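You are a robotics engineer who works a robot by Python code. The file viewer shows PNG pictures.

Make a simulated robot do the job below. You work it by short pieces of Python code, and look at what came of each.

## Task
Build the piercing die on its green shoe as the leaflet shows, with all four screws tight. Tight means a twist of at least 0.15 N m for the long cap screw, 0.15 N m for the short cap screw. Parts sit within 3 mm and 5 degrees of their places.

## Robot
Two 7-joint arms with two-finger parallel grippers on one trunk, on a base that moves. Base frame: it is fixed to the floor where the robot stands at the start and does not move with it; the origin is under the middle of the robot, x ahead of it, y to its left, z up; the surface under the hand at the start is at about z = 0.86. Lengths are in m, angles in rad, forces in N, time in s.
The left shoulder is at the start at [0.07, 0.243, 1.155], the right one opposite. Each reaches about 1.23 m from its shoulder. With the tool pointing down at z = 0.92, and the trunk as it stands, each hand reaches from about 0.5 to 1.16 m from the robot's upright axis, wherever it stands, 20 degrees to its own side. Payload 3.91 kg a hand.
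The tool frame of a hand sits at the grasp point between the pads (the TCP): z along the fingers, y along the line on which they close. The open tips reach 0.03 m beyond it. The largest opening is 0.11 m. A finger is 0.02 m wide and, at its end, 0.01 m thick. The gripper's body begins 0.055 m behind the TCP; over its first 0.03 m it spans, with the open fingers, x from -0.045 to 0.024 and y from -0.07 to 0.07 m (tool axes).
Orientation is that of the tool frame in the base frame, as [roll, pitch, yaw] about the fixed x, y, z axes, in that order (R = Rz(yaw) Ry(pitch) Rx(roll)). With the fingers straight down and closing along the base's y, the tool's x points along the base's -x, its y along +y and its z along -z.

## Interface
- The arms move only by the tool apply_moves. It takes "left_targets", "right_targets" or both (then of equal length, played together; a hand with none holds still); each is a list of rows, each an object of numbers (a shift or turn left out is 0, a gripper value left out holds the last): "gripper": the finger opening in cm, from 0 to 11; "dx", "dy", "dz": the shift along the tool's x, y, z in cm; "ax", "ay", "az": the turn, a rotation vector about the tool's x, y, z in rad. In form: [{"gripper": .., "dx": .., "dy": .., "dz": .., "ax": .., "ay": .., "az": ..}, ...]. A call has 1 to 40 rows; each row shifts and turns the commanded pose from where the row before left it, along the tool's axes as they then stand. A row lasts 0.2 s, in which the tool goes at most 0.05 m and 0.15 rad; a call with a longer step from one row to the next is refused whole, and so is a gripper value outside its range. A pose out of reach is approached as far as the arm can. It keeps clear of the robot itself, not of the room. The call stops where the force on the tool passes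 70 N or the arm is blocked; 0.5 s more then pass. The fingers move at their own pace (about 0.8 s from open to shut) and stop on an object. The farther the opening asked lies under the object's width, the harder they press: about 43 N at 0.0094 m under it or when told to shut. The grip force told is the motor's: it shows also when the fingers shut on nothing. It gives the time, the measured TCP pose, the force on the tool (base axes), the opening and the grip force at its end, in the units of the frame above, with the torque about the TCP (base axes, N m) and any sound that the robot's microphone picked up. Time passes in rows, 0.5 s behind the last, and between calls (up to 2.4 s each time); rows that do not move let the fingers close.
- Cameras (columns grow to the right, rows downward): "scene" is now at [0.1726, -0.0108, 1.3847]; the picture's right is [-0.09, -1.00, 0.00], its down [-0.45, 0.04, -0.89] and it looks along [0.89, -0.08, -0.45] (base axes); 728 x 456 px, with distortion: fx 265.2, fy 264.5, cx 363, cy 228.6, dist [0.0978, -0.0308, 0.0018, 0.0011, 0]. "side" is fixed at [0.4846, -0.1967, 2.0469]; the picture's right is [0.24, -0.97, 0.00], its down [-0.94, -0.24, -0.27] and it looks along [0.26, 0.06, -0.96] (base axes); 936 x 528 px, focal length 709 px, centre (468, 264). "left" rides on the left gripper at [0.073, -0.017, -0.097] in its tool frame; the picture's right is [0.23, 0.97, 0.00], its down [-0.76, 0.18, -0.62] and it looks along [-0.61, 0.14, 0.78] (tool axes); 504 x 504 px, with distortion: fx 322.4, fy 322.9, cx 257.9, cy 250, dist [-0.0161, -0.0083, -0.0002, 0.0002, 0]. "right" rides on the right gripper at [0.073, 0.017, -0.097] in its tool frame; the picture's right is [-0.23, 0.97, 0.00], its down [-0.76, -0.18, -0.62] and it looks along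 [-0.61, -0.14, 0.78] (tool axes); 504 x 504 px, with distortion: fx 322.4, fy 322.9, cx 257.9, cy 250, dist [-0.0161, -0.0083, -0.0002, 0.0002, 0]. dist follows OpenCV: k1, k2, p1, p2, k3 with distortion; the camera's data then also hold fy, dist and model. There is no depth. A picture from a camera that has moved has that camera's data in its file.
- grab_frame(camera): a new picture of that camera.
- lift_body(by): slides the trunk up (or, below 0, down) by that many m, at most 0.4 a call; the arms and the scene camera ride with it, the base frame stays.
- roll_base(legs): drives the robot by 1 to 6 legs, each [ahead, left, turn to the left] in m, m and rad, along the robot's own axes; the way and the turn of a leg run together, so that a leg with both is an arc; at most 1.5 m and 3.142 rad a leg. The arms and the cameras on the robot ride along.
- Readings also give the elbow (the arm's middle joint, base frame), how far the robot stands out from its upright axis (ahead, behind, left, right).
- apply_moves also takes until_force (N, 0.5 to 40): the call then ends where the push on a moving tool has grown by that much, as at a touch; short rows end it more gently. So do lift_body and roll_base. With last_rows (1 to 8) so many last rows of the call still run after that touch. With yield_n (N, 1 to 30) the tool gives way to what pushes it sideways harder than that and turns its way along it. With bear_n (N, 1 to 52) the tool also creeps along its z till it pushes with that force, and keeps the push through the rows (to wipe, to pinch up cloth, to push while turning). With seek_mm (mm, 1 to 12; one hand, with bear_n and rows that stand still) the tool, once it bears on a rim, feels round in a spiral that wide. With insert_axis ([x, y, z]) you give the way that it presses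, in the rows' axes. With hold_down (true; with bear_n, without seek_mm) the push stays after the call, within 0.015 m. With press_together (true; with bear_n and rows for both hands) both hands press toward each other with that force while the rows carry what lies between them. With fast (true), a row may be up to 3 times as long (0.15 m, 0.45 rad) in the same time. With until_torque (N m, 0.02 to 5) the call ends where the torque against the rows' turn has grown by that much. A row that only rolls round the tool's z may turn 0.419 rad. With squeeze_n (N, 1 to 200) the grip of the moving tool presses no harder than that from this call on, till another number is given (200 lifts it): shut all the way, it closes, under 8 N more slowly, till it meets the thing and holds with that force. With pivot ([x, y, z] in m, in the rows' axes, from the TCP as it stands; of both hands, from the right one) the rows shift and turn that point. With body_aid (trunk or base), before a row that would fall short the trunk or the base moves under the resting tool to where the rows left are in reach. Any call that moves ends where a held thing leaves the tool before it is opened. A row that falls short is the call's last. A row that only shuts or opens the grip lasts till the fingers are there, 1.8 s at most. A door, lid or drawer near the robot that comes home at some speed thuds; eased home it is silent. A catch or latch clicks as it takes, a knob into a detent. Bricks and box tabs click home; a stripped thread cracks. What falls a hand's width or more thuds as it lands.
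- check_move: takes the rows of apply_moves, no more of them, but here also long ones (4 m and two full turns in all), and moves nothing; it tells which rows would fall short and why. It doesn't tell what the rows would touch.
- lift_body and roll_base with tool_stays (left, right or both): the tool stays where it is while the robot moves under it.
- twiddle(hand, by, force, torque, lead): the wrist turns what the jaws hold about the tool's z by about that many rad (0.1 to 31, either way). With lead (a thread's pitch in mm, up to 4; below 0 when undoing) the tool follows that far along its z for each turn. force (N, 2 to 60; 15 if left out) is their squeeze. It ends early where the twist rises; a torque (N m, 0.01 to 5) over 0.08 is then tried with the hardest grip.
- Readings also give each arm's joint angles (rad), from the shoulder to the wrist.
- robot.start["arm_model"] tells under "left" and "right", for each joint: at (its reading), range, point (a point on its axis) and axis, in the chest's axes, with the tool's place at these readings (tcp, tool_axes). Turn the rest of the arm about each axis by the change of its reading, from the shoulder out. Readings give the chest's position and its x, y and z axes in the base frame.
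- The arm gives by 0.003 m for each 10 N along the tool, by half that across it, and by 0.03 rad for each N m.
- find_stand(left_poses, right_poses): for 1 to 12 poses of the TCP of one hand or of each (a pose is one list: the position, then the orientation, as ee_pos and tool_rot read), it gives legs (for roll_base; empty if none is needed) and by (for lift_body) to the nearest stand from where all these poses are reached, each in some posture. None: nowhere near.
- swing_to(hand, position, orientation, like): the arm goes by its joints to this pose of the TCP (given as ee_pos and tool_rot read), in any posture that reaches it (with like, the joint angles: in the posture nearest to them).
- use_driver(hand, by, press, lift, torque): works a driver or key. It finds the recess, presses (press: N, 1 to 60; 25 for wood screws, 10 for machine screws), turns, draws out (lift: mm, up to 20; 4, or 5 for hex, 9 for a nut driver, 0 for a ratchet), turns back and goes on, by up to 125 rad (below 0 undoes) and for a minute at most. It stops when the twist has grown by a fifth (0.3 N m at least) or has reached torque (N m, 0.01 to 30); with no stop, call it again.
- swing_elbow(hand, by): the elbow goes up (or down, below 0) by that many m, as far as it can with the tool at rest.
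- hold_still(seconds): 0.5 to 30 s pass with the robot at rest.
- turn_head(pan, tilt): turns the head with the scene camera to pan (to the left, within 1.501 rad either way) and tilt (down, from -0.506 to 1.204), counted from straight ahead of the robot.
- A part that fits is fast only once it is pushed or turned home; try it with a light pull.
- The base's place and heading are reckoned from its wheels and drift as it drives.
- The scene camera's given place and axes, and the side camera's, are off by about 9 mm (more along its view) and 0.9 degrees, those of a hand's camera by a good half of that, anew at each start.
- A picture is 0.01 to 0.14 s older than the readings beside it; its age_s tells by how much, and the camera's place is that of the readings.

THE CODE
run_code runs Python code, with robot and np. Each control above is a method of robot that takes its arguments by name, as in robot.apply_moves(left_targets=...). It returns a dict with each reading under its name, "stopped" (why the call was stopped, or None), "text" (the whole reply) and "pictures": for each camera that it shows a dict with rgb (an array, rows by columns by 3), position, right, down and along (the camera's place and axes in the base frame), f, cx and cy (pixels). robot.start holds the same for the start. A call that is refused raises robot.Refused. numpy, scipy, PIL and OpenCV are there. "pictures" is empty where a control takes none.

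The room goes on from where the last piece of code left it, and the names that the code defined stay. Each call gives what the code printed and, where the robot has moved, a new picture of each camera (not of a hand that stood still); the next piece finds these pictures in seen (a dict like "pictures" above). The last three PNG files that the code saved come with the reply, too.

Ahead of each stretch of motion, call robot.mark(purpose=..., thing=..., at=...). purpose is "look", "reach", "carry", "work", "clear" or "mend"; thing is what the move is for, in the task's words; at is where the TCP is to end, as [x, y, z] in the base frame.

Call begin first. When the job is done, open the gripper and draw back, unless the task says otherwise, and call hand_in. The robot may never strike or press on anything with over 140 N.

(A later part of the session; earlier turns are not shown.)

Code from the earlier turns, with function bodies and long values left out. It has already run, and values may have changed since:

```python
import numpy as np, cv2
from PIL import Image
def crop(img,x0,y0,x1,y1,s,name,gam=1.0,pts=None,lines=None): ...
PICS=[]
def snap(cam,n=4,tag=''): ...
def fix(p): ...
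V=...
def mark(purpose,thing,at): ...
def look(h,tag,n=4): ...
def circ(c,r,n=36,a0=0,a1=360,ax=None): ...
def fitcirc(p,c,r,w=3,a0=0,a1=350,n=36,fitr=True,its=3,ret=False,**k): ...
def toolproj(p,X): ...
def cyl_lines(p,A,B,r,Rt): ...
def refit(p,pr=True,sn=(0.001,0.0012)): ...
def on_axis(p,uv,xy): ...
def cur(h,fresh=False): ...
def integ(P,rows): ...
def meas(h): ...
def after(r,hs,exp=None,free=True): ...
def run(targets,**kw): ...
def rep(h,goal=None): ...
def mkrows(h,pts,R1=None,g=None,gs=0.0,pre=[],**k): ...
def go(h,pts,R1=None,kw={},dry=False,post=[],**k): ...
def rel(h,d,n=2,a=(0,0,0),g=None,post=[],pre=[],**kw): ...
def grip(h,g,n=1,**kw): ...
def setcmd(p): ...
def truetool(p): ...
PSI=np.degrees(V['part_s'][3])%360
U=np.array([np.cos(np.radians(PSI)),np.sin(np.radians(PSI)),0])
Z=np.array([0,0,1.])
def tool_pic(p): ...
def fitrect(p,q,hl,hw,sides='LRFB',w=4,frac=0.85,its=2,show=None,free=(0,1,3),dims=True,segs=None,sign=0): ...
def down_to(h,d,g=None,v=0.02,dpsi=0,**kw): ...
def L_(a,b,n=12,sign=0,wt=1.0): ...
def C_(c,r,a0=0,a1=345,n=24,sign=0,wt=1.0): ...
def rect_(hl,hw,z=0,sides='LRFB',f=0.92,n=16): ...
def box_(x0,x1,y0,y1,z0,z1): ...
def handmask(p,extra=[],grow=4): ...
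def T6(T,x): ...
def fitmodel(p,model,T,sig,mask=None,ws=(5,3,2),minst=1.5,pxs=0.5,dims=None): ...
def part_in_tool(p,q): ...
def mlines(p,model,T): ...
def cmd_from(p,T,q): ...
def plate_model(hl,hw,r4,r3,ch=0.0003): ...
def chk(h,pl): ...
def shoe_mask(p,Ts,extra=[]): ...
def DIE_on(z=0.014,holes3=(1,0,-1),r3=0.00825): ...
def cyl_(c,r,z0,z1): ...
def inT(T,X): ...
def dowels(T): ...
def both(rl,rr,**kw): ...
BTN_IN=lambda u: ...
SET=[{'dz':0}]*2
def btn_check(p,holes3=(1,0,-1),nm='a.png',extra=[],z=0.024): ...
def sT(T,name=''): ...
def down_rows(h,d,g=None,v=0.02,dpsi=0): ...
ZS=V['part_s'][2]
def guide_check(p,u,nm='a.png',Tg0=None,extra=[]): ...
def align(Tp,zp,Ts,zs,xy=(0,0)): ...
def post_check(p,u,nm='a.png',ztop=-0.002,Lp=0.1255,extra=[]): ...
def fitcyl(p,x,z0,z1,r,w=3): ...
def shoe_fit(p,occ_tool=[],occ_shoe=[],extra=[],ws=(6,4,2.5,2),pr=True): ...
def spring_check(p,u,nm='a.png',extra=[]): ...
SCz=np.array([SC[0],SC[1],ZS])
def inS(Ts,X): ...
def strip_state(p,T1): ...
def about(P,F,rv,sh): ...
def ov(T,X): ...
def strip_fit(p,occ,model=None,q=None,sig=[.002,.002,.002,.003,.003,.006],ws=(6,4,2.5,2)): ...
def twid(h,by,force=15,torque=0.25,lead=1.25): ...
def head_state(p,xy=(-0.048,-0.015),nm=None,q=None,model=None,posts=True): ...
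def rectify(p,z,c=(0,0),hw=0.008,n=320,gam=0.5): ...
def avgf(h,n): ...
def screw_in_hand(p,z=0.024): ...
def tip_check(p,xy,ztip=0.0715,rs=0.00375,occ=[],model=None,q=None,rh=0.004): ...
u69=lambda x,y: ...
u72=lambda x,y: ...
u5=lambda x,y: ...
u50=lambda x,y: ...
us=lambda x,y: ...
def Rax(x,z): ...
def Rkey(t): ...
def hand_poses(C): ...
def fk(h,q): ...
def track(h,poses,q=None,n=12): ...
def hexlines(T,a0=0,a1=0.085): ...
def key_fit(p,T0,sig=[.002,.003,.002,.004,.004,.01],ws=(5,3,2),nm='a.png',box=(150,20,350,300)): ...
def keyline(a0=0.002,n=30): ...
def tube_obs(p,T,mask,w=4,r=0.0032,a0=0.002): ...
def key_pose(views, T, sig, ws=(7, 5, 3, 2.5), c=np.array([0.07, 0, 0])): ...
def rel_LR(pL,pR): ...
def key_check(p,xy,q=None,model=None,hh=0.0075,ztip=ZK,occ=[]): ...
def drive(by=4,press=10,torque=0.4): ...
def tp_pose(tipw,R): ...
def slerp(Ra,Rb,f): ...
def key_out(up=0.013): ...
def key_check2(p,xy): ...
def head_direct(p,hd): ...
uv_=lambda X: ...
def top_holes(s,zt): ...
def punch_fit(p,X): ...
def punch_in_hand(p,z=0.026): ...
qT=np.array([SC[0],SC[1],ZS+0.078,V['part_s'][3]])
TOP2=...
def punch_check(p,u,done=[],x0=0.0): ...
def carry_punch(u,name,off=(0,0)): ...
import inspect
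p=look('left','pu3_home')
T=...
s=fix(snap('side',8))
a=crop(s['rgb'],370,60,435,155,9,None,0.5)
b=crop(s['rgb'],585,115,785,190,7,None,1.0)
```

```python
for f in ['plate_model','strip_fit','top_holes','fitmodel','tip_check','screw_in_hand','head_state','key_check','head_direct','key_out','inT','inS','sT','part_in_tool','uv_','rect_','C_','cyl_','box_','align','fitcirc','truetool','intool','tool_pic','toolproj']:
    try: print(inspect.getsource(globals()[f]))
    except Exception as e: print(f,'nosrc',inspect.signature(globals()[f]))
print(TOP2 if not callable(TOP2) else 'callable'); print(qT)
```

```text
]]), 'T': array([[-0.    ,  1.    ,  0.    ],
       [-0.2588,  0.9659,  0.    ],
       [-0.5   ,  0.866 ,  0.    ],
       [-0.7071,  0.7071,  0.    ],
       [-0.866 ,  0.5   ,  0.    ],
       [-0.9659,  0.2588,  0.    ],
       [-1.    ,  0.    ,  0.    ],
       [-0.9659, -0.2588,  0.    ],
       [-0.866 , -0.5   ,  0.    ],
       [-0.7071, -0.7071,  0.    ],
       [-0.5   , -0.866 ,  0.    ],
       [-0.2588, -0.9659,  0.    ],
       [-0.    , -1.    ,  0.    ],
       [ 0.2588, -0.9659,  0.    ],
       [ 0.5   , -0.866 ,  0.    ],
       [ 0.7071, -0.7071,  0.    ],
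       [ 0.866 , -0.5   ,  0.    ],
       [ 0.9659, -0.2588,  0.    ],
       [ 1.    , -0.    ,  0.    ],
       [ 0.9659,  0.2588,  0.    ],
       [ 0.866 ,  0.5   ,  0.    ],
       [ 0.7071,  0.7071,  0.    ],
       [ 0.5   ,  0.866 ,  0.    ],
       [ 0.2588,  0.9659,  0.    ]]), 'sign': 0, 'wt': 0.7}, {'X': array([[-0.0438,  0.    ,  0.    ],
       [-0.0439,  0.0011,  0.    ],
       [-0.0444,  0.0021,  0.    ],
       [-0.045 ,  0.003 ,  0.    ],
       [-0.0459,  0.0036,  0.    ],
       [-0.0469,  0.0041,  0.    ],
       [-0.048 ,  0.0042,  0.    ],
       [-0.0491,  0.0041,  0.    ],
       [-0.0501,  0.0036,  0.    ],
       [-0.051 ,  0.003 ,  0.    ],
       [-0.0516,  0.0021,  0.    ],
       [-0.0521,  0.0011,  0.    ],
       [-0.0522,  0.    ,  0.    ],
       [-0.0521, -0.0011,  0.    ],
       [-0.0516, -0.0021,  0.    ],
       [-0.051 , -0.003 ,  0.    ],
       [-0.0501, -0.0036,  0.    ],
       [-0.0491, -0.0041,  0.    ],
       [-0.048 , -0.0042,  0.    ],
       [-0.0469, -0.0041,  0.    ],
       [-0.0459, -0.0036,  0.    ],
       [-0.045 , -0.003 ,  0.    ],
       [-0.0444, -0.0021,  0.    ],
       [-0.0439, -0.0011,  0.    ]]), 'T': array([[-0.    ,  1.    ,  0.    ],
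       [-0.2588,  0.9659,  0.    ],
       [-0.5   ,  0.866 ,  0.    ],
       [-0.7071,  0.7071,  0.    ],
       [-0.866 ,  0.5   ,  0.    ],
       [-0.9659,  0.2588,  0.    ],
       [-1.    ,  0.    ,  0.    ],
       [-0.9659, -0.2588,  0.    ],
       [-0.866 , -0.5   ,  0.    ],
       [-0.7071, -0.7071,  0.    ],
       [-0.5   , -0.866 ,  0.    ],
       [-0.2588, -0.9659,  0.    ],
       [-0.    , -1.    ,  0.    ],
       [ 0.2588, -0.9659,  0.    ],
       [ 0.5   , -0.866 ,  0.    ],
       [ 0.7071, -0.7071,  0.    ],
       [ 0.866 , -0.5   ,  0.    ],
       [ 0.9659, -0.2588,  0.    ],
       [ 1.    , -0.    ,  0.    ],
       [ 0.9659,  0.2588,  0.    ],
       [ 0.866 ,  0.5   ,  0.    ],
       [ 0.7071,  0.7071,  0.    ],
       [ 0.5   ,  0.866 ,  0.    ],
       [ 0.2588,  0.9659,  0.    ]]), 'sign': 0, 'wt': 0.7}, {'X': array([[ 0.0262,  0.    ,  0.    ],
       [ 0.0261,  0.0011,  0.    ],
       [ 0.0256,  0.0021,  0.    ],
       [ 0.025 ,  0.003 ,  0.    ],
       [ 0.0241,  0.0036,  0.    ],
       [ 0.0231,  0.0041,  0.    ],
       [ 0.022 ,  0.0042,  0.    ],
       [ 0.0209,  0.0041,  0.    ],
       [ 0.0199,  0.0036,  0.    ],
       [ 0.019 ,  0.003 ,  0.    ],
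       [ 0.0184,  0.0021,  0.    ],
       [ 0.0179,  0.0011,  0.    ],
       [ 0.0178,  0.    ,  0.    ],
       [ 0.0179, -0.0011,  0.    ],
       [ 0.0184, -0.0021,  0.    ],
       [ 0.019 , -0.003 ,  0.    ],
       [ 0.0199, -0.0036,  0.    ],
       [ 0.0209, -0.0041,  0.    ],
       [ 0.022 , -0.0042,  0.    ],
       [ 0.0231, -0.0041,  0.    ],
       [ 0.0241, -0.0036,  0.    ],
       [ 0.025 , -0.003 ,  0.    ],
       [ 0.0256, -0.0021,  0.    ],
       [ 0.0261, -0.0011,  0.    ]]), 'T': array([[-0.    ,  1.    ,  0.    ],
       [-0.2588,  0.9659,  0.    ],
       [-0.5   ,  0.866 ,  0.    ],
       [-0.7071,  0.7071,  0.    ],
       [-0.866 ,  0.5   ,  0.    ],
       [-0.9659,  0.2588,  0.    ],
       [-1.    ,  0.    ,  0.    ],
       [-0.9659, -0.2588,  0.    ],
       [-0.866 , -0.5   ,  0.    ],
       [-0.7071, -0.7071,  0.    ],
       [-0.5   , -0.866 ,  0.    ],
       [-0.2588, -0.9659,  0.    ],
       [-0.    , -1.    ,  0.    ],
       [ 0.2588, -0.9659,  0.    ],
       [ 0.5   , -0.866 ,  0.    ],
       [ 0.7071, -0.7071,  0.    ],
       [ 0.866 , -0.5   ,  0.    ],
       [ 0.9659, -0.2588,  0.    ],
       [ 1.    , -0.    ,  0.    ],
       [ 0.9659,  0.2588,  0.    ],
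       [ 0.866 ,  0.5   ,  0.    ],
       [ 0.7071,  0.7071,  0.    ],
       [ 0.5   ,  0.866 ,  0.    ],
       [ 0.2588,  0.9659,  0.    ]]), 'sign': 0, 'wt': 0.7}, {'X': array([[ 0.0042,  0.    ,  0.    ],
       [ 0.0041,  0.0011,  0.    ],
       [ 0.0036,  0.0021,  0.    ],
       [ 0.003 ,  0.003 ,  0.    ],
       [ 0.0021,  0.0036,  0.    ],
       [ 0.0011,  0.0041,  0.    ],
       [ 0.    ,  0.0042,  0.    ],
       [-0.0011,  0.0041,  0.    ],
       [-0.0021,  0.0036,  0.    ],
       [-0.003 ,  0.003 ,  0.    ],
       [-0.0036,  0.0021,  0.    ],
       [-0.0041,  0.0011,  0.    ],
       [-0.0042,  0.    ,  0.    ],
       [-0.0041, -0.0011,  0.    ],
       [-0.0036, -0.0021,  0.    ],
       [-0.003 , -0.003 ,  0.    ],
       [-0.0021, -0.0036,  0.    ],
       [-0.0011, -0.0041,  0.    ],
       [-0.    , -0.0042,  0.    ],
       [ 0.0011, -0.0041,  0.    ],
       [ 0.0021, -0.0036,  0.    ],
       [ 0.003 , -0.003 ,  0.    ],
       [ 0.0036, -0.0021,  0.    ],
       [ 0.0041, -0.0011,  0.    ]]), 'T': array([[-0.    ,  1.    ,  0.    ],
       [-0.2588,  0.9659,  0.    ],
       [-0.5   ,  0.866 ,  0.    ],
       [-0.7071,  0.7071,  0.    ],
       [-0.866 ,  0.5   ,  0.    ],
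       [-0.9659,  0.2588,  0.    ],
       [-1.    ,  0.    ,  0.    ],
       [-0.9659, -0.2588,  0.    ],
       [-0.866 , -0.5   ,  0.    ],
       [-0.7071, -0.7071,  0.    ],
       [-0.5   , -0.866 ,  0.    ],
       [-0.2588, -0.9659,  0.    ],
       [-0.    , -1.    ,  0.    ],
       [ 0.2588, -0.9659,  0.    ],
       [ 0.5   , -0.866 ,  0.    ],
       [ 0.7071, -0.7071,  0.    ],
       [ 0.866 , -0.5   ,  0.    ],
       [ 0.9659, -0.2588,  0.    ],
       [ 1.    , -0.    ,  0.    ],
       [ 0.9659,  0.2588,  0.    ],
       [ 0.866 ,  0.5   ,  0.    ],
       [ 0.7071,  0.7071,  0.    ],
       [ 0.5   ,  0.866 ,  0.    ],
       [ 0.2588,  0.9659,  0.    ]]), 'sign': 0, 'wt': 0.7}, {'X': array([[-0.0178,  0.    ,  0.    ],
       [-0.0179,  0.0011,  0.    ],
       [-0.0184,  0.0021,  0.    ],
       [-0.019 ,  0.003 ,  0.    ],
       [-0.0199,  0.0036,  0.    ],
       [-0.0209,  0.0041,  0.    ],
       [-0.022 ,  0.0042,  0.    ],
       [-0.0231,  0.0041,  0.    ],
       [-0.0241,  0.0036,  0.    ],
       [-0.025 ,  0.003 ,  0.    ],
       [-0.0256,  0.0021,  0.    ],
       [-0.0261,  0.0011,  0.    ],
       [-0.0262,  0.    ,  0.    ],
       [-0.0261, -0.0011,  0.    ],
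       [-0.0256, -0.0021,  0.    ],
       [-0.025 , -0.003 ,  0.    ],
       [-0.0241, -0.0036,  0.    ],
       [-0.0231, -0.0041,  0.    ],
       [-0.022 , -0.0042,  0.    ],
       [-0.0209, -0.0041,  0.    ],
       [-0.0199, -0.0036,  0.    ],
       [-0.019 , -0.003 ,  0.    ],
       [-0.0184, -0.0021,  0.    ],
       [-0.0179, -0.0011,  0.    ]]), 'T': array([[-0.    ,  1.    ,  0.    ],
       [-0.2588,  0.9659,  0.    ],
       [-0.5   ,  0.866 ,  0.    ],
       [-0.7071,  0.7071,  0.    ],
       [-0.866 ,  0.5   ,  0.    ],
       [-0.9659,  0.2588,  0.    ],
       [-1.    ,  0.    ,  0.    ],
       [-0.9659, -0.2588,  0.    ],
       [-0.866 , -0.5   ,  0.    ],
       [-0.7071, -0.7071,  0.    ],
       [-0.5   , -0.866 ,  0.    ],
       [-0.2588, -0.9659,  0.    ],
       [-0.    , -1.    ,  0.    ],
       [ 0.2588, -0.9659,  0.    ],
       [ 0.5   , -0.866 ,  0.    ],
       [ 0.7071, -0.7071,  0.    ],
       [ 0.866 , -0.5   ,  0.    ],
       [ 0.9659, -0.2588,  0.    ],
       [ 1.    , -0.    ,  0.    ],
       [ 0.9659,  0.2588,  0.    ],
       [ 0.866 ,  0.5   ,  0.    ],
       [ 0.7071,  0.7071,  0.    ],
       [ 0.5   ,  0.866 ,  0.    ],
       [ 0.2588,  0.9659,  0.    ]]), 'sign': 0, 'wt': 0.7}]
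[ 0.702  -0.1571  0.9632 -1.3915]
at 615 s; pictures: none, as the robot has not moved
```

```python
mark('clear','third brass punch',cur('left')[0])
grip('left',2.8)
qk=np.array(V['part_k']); PK=np.degrees(qk[3])+180
p0=cur('left')[0]; G=np.array([qk[0],qk[1],qk[2]+0.0175]); T=G+0.040*Z
mark('reach','black shank plate',G)
r=go('left',[np.array([p0[0],p0[1],1.05]),np.array([T[0],T[1],1.03]),T],PK,rad=[0.03,0.05],g=8.0,gs=0.25,rs=(0.12,0.85),post=SET)
p=look('left','k_hover'); crop(p['rgb'],100,0,420,340,3,'a.png',0.5)
```

```text
>> left_mean force: [0.5, -0.43, 0.71] | right_mean force: [-0.04, 0.01, -0.32] | stops so far: 1, the hardest at 104 N
left t=615.4 p=[ 706.  -178.3  998.2] psi=280.35 tilt=[0.4 3.2] err=[ 0.6 -1.   0.3] F=[0.7, 0.4, -0.2] M=[0.01, -0.02, 0.03] w=0.0283 g=0.0 q=[1.58, 0.22, -1.5, 1.97, -1.55, 1.63, 0.36]
  >> left_mean force: [0.05, 0.7, -0.1] | right_mean force: [0.32, -0.15, -0.7] | stops so far: 1, the hardest at 104 N
left t=619.5 p=[1052.4   81.9  933.2] psi=190.63 tilt=[ 2.2 -3.6] err=[1.3 2.7 0.4] F=[0.6, -0.6, 0.4] M=[0.01, -0.01, 0.0] w=0.0802 g=0.1 q=[1.5, 0.48, -1.5, 1.4, -1.65, 1.58, -2.04]
at 620 s; pictures: scene, left, side, a.png
```

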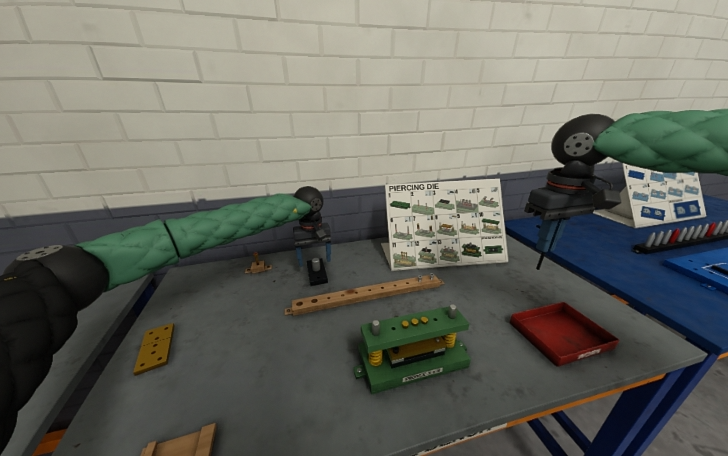

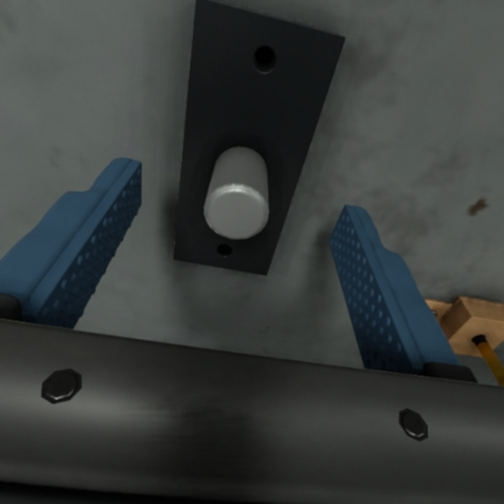

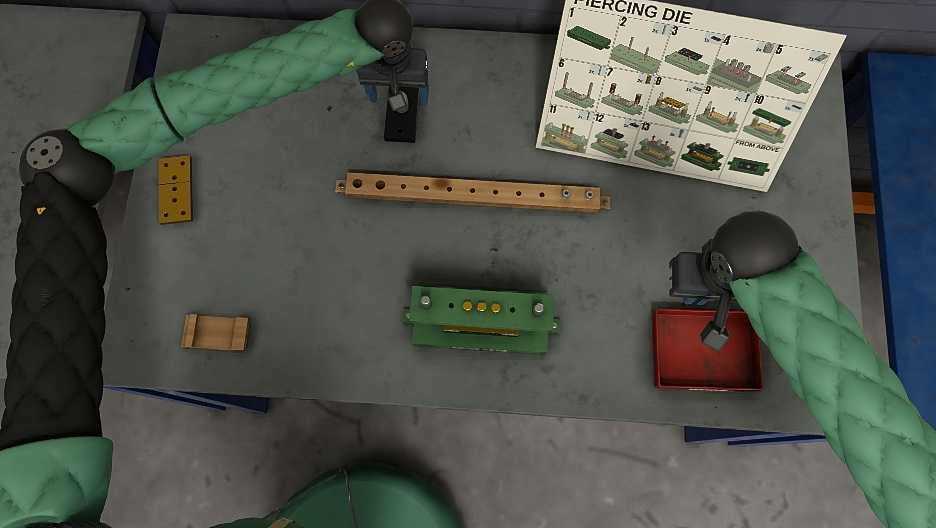

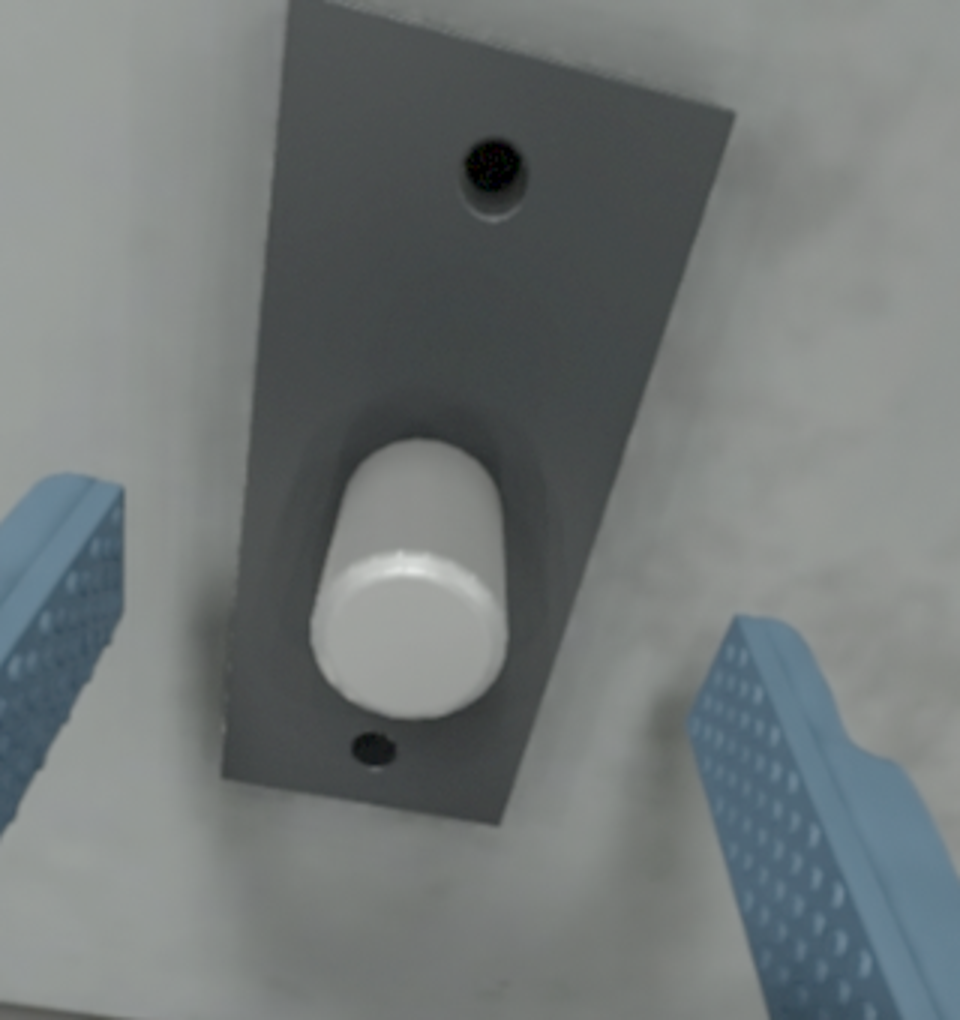

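```python
pg=dict(p,rgb=255*(p['rgb']/255.)**0.6)
qk2=qk.copy(); qk2[3]+=np.pi
def KM(hl=0.062,hw=0.028,rh=0.0043): return rect_(hl,hw)+[C_((a*.048,0,0),rh,wt=0.5) for a in(1,-1)]
T0=part_in_tool(p,qk2); sT(T0,'prior')
occ=[inT(T0,cyl_((0,0),0.014,0,0.04))]
for hl,hw in[(0.062,0.028),(0.0615,0.0275),(0.061,0.027),(0.0625,0.0285)]:
    T,e,rp=fitmodel(pg,KM(hl,hw),T0,[.003,.003,.002,.004,.004,.02],handmask(p,occ,2),ws=(8,5,3,2)); sT(T,str((hl,hw))); print(rp)
T,e,rp=fitmodel(pg,KM(),T0,[.003,.003,.002,.004,.004,.02],handmask(p,occ,2),ws=(8,5,3,2))
crop(p['rgb'],100,0,420,340,3,'a.png',0.5,pts=e)
```

```text
prior t [ 1.9  -2.2  57.95] rot(mrad) [-4.   1.5 -0.2]
(0.062, 0.028) t [ 0.36 -2.11 58.89] rot(mrad) [-3.2 -2.4 -0.8]
[(0, 16, -0.08), (1, 13, 0.05), (2, 28, 0.07), (3, 28, 0.06), (4, 24, 0.48), (5, 18, 0.24)]
(0.0615, 0.0275) t [ 0.95 -2.2  56.87] rot(mrad) [-4.2  8.5 -1.7]
[(0, 16, 0.07), (1, 13, 0.09), (2, 28, -0.1), (3, 28, -0.1), (4, 24, 0.58), (5, 20, 0.48)]
(0.061, 0.027) t [ 1.54 -2.26 54.92] rot(mrad) [-5.2 18.8 -2.9]
[(0, 16, 0.2), (1, 13, 0.1), (2, 28, -0.29), (3, 28, -0.34), (4, 24, 0.61), (5, 23, 0.57)]
(0.0625, 0.0285) t [-0.21 -2.08 60.78] rot(mrad) [ -2.1 -12.4   1.2]
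[(0, 16, -0.16), (1, 13, 0.02), (2, 28, 0.2), (3, 28, 0.37), (4, 24, 0.28), (5, 17, -0.15)]
at 620 s; pictures: a.png
```

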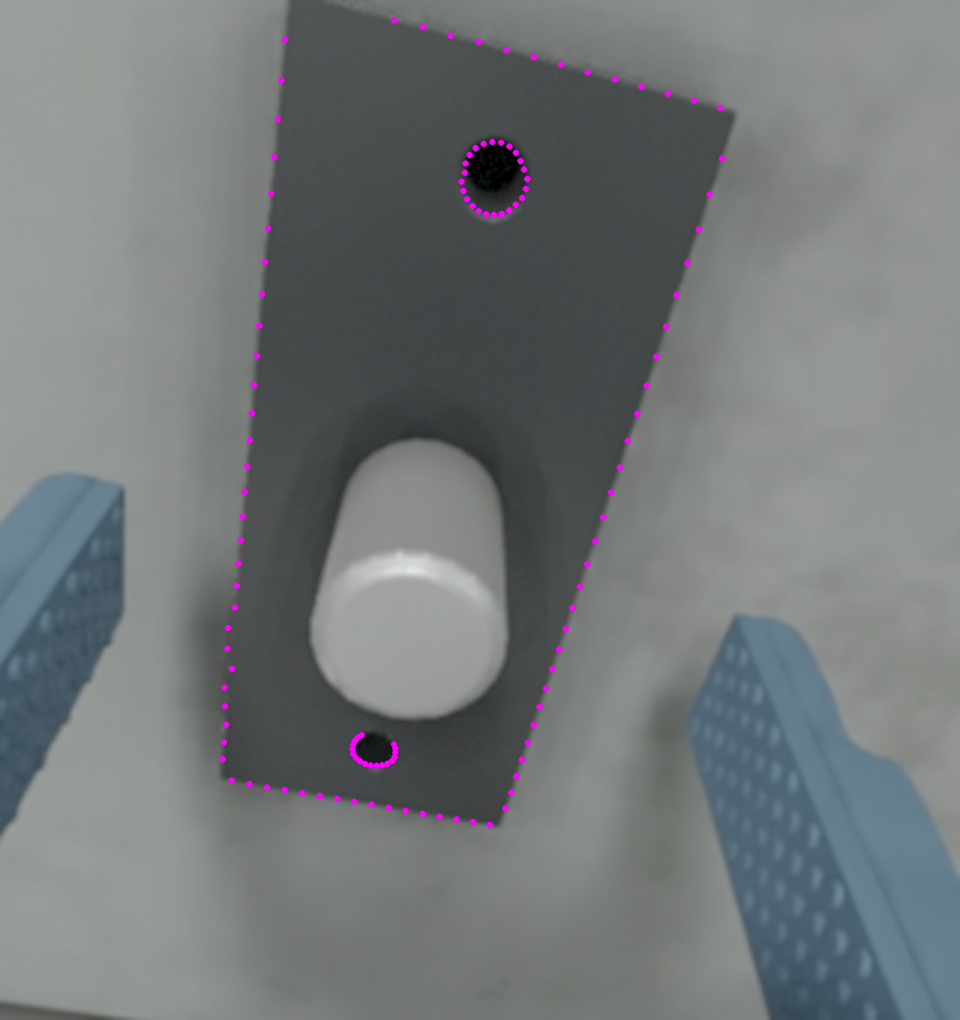

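```python
KMOD=KM(0.062,0.028,0.0045)
r=down_to('left',[-0.0003,-0.0008,0.040],g=0)
p=look('left','k_grip'); pg=dict(p,rgb=255*(p['rgb']/255.)**0.6)
T0=(np.array([0,0,0.019]),T[1]); occ=[inT(T0,cyl_((0,0),0.015,0,0.04))]
Tk,e,rp=fitmodel(pg,KMOD,T0,[.003,.002,.002,.004,.004,.01],handmask(p,occ,2),ws=(8,5,3,2)); sT(Tk,'held'); print(rp)
crop(p['rgb'],100,0,420,340,3,'a.png',0.5,pts=e)
```

```text
>> left_mean force: [0.13, 0.3, 0.22] | right_mean force: [0.01, 0.07, -0.09] | stops so far: 1, the hardest at 104 N
left t=621.8 p=[1052.5   79.1  891.6] psi=190.60 tilt=[-0.4 -4.8] err=[ 0.4 -0.4 -1.3] F=[-0.2, -1.5, 0.4] M=[0.3, -0.22, 0.03] w=0.0559 g=42.9 q=[1.46, 0.48, -1.52, 1.4, -1.67, 1.54, -2.04]
held t [-0.03  0.26 17.94] rot(mrad) [-2.7 -3.4 -2.5]
[(0, 9, -0.05), (1, 15, -0.23), (2, 16, 0.1), (3, 21, -0.01), (4, 24, 1.0)]
at 622 s; pictures: scene, left, side, a.png
```

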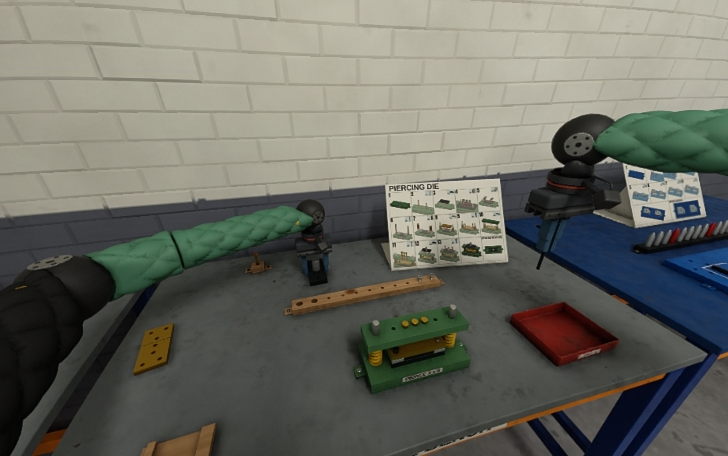

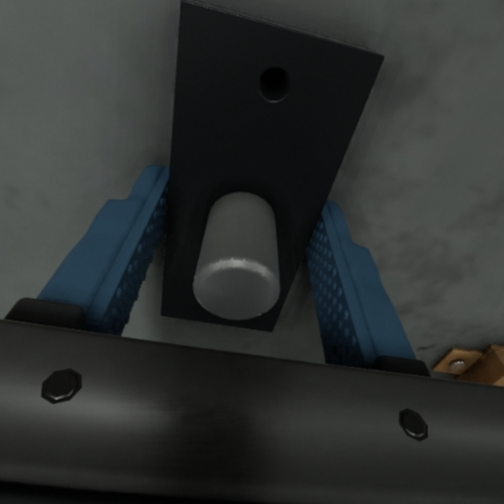

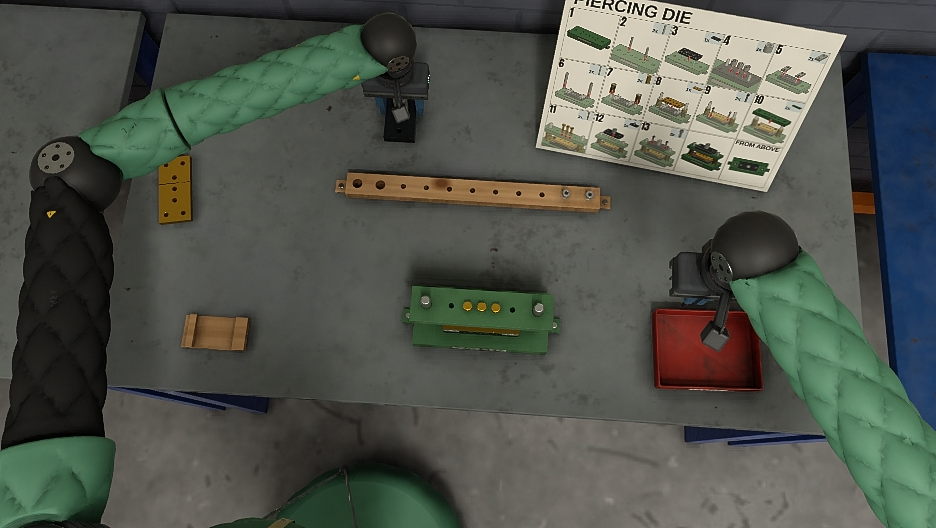

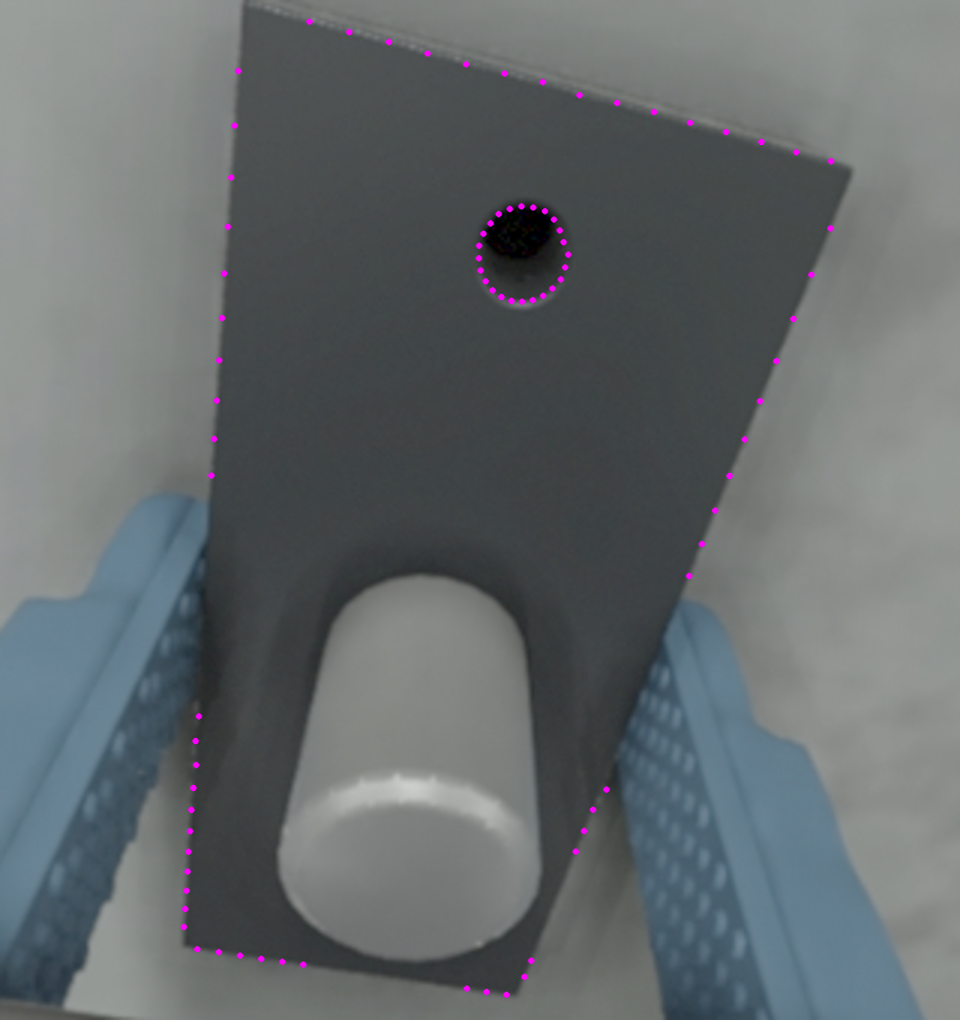

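```python
p0=cur('left')[0]; H=SCz+(0.078+0.035)*Z; T=H+0.019*Z
mark('carry','black shank plate',H)
r=go('left',[np.array([p0[0],p0[1],1.0]),np.array([T[0],T[1],1.09]),T],PSI,rad=[0.06,0.04],rs=(0.12,0.8),post=SET)
p=look('left','k_over'); pg=dict(p,rgb=255*(p['rgb']/255.)**0.6)
Tk2,e1,rp=fitmodel(pg,KMOD,Tk,[.001,.001,.001,.01,.01,.005],handmask(p,[inT(Tk,cyl_((0,0),0.015,0,0.04))],2),ws=(5,3,2)); sT(Tk2,'held'); print(rp)
crop(p['rgb'],60,0,460,340,3,'a.png',0.6,pts=e1)
```

```text
>> left_mean force: [-0.35, 0.35, -10.5] | right_mean force: [0.04, 0.17, -0.25] | stops so far: 1, the hardest at 104 N
left t=626.1 p=[ 701.  -158.3 1016.2] psi=280.58 tilt=[0.7 3.9] err=[-1.  -1.2 -0.9] F=[0.1, 0.1, -10.2] M=[-0.01, 0.02, -0.02] w=0.0559 g=42.6 q=[1.59, 0.25, -1.48, 2.01, -1.52, 1.65, 0.37]
held t [ 0.44  0.38 17.79] rot(mrad) [14.4 -0.8 -1. ]
[(0, 6, -0.12), (1, 15, -0.03), (2, 15, 0.2), (3, 21, -0.03), (4, 24, -0.06)]
at 626 s; pictures: scene, left, side, a.png
```

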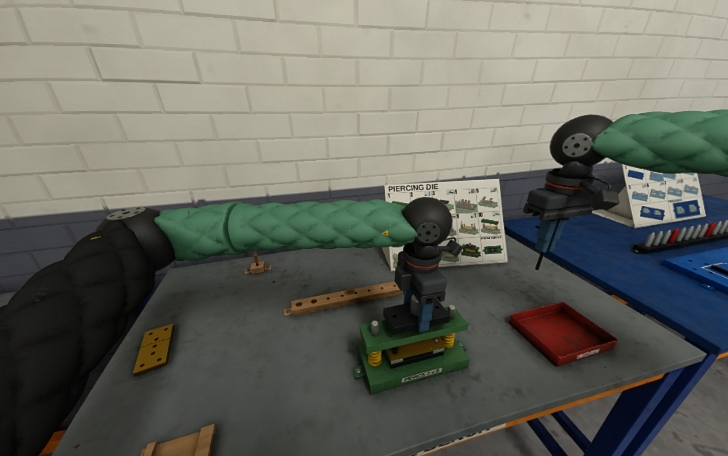

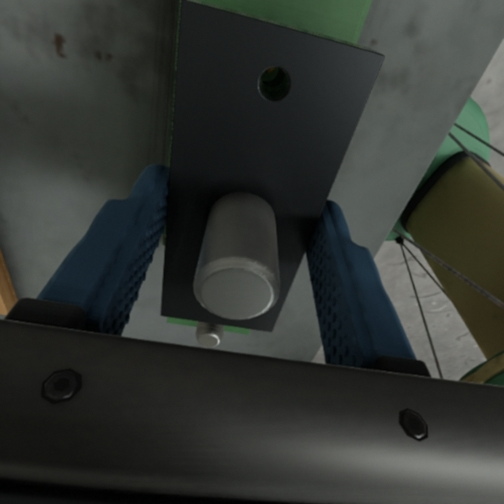

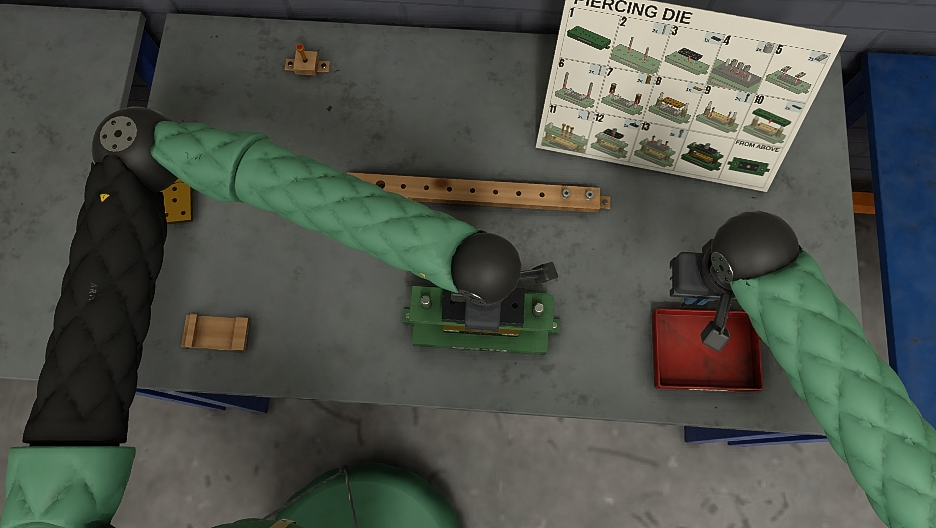

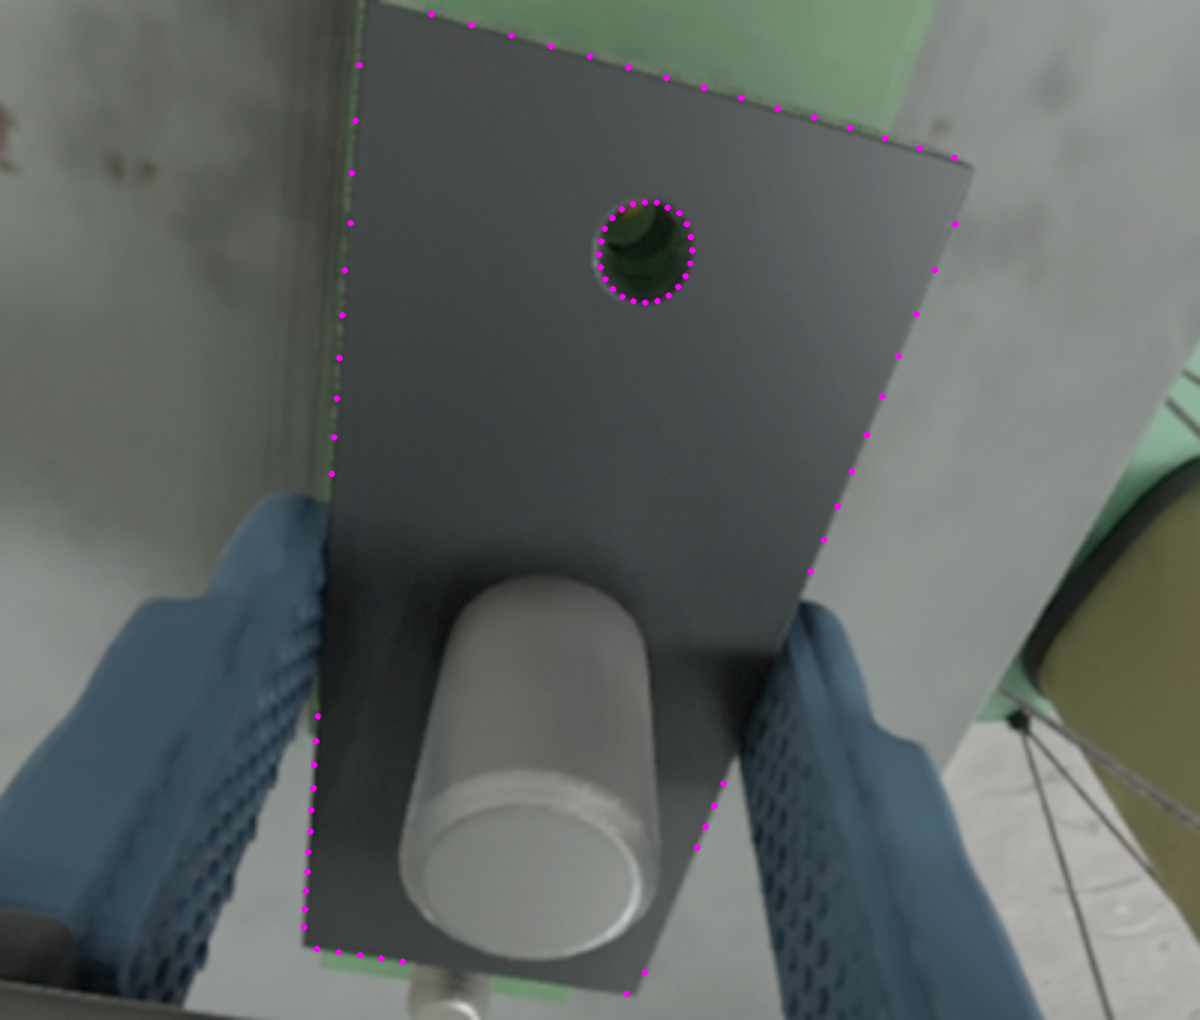

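```python
def k_holes(s2,zt,r=0.0045,nm='a.png',sign=1):
    s3=dict(s2,rgb=255*(s2['rgb']/255.)**0.5); out=[];eps=[]
    for s_ in(-1,1):
        c=SCz+s_*0.048*U; c[2]=zt
        c2,r2,e2,ep=fitcirc(s3,c,r,w=1.8,ret=True,sign=sign); print(s_,'hole',uv_(c2),round(r2*2000,2),round(e2,2)); out.append(c2); eps.append(ep)
    if nm: crop(s2['rgb'],405,275,565,345,9,nm,0.45,pts=np.vstack(eps))
    return out
print([ (i,x[0] if isinstance(x,tuple) else (x.get('tag') if isinstance(x,dict) else x)) for i,x in enumerate(PICS)][-6:] if 0 else type(PICS[-1]))
ref=k_holes(s,ZS+0.078,0.004,'b.png')
s2=fix(snap('side',8)); zt=meas('left')[0][2]-0.018
kh=k_holes(s2,zt)
```

```text
<class 'dict'>
-1 hole [-48.14   1.38  78.  ] 8.03 0.16
1 hole [47.31  1.07 78.  ] 9.44 0.56
-1 hole [-46.88  -0.51 113.09] 4.13 0.44
1 hole [ 49.89   0.08 113.09] 8.1 0.22
at 626 s; pictures: b.png, a.png
```

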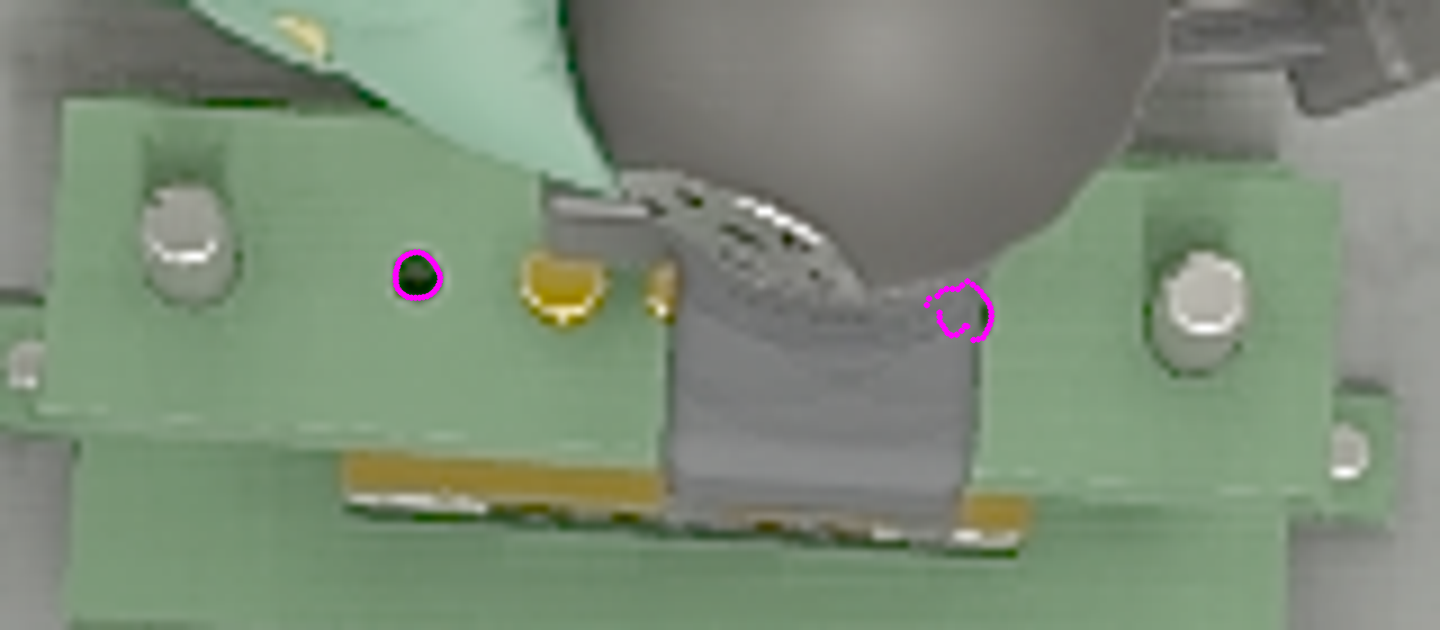

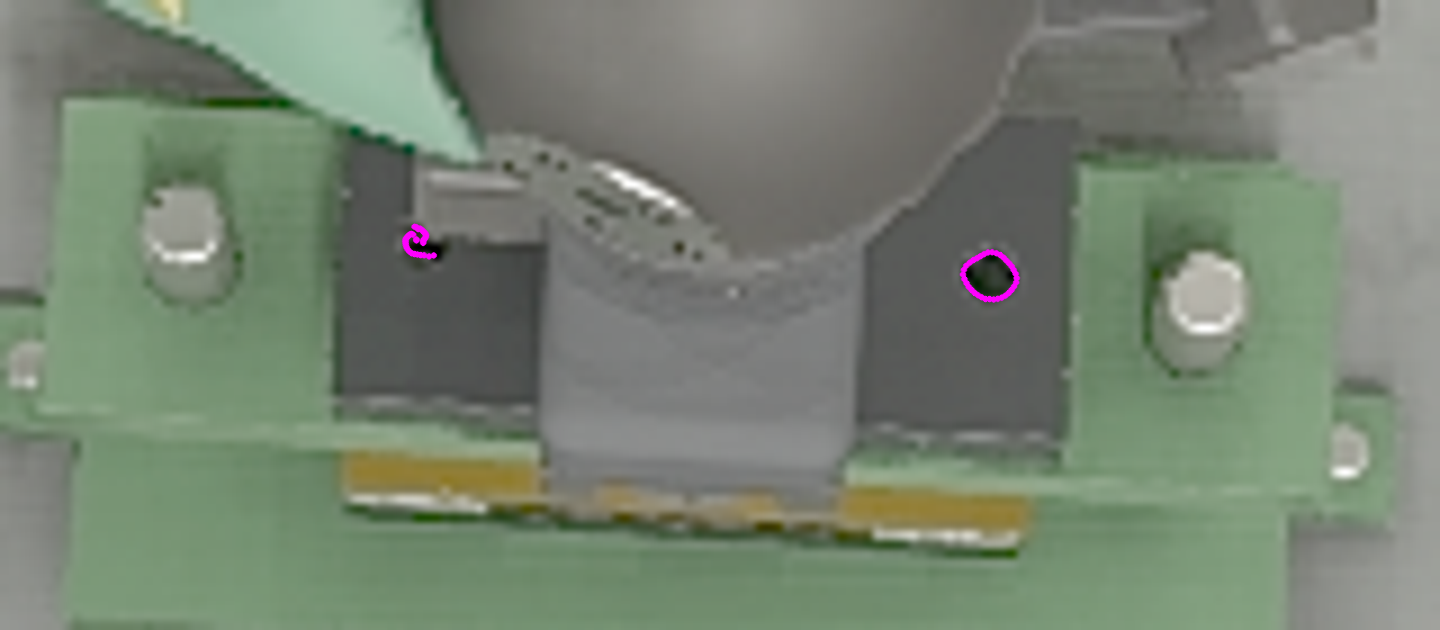

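```python
print([(x.get('cam'),x.get('tag')) for x in PICS[-8:]])
def k_check(p,Tk,nm='a.png'):
    pg=dict(p,rgb=255*(p['rgb']/255.)**0.6)
    Tk2,e1,rp=fitmodel(pg,KMOD,Tk,[.001,.001,.001,.003,.01,.005],handmask(p,[inT(Tk,cyl_((0,0),0.015,0,0.04))],2),ws=(4,3,2)); sT(Tk2,'held'); print(rp)
    T0=part_in_tool(p,qT)
    occ=[inT(Tk2,box_(-0.062,0.062,-0.028,0.028,-0.017,0.0)),inT(Tk2,cyl_((0,0),0.015,0,0.04))]+[inT(T0,cyl_((s_*0.087,0),0.0095,0,0.027)) for s_ in(1,-1)]
    mod=TOP2[:4]+[C_((-0.087,0,0.0255),0.0078,a0=100,a1=260,n=12,wt=0.3)]
    T,e,rp=fitmodel(pg,TOP2[:4],T0,[.002,.002,.001,.002,.002,.005],handmask(p,occ,1),ws=(5,3,2)); sT(T0,'prior'); sT(T,'top'); print(rp)
    align(Tk2,-0.017,T,0)
    a=crop(p['rgb'],140,0,400,350,3,None,0.6,pts=np.vstack([e,e1]))
    L=[toolproj(p,circ(inT(Tk2,np.array([0.048,0,z])),0.0043)) for z in(0,-0.016)]+[toolproj(p,circ(inT(T,np.array([0.048,0,0])),0.004))]
    b=crop(p['rgb'],245,45,305,115,15,None,0.35,lines=L)
    Image.fromarray(np.hstack([a,b])).save(nm); return Tk2,T
Tk2,Tt=k_check(p,Tk)
crop(p['rgb'],150,295,290,360,9,'b.png',0.6,lines=[toolproj(p,circ(inT(Tt,np.array([-0.087,0,z])),0.008)) for z in(0,0.026)])
```

```text
[('left', 'pu3_over'), ('left', 'pu3_over2'), ('left', 'pu3_home'), ('side', ''), ('left', 'k_hover'), ('left', 'k_grip'), ('left', 'k_over'), ('side', '')]
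held t [ 0.43  0.32 17.75] rot(mrad) [-0.8 -4.7 -1.6]
[(0, 6, -0.08), (1, 15, -0.06), (2, 15, 0.35), (3, 21, -0.04), (4, 24, 0.12)]
prior t [-0.82 -1.16 53.1 ] rot(mrad) [-1.4  3.7  5.4]
top t [-1.17 -1.32 53.  ] rot(mrad) [-1.5  3.6  5.5]
[(0, 6, 0.02), (2, 2, -0.0)]
shift [-1.52 -1.65 18.24] turn [-0.7  8.3  7.1]
at 626 s; pictures: a.png, b.png
```

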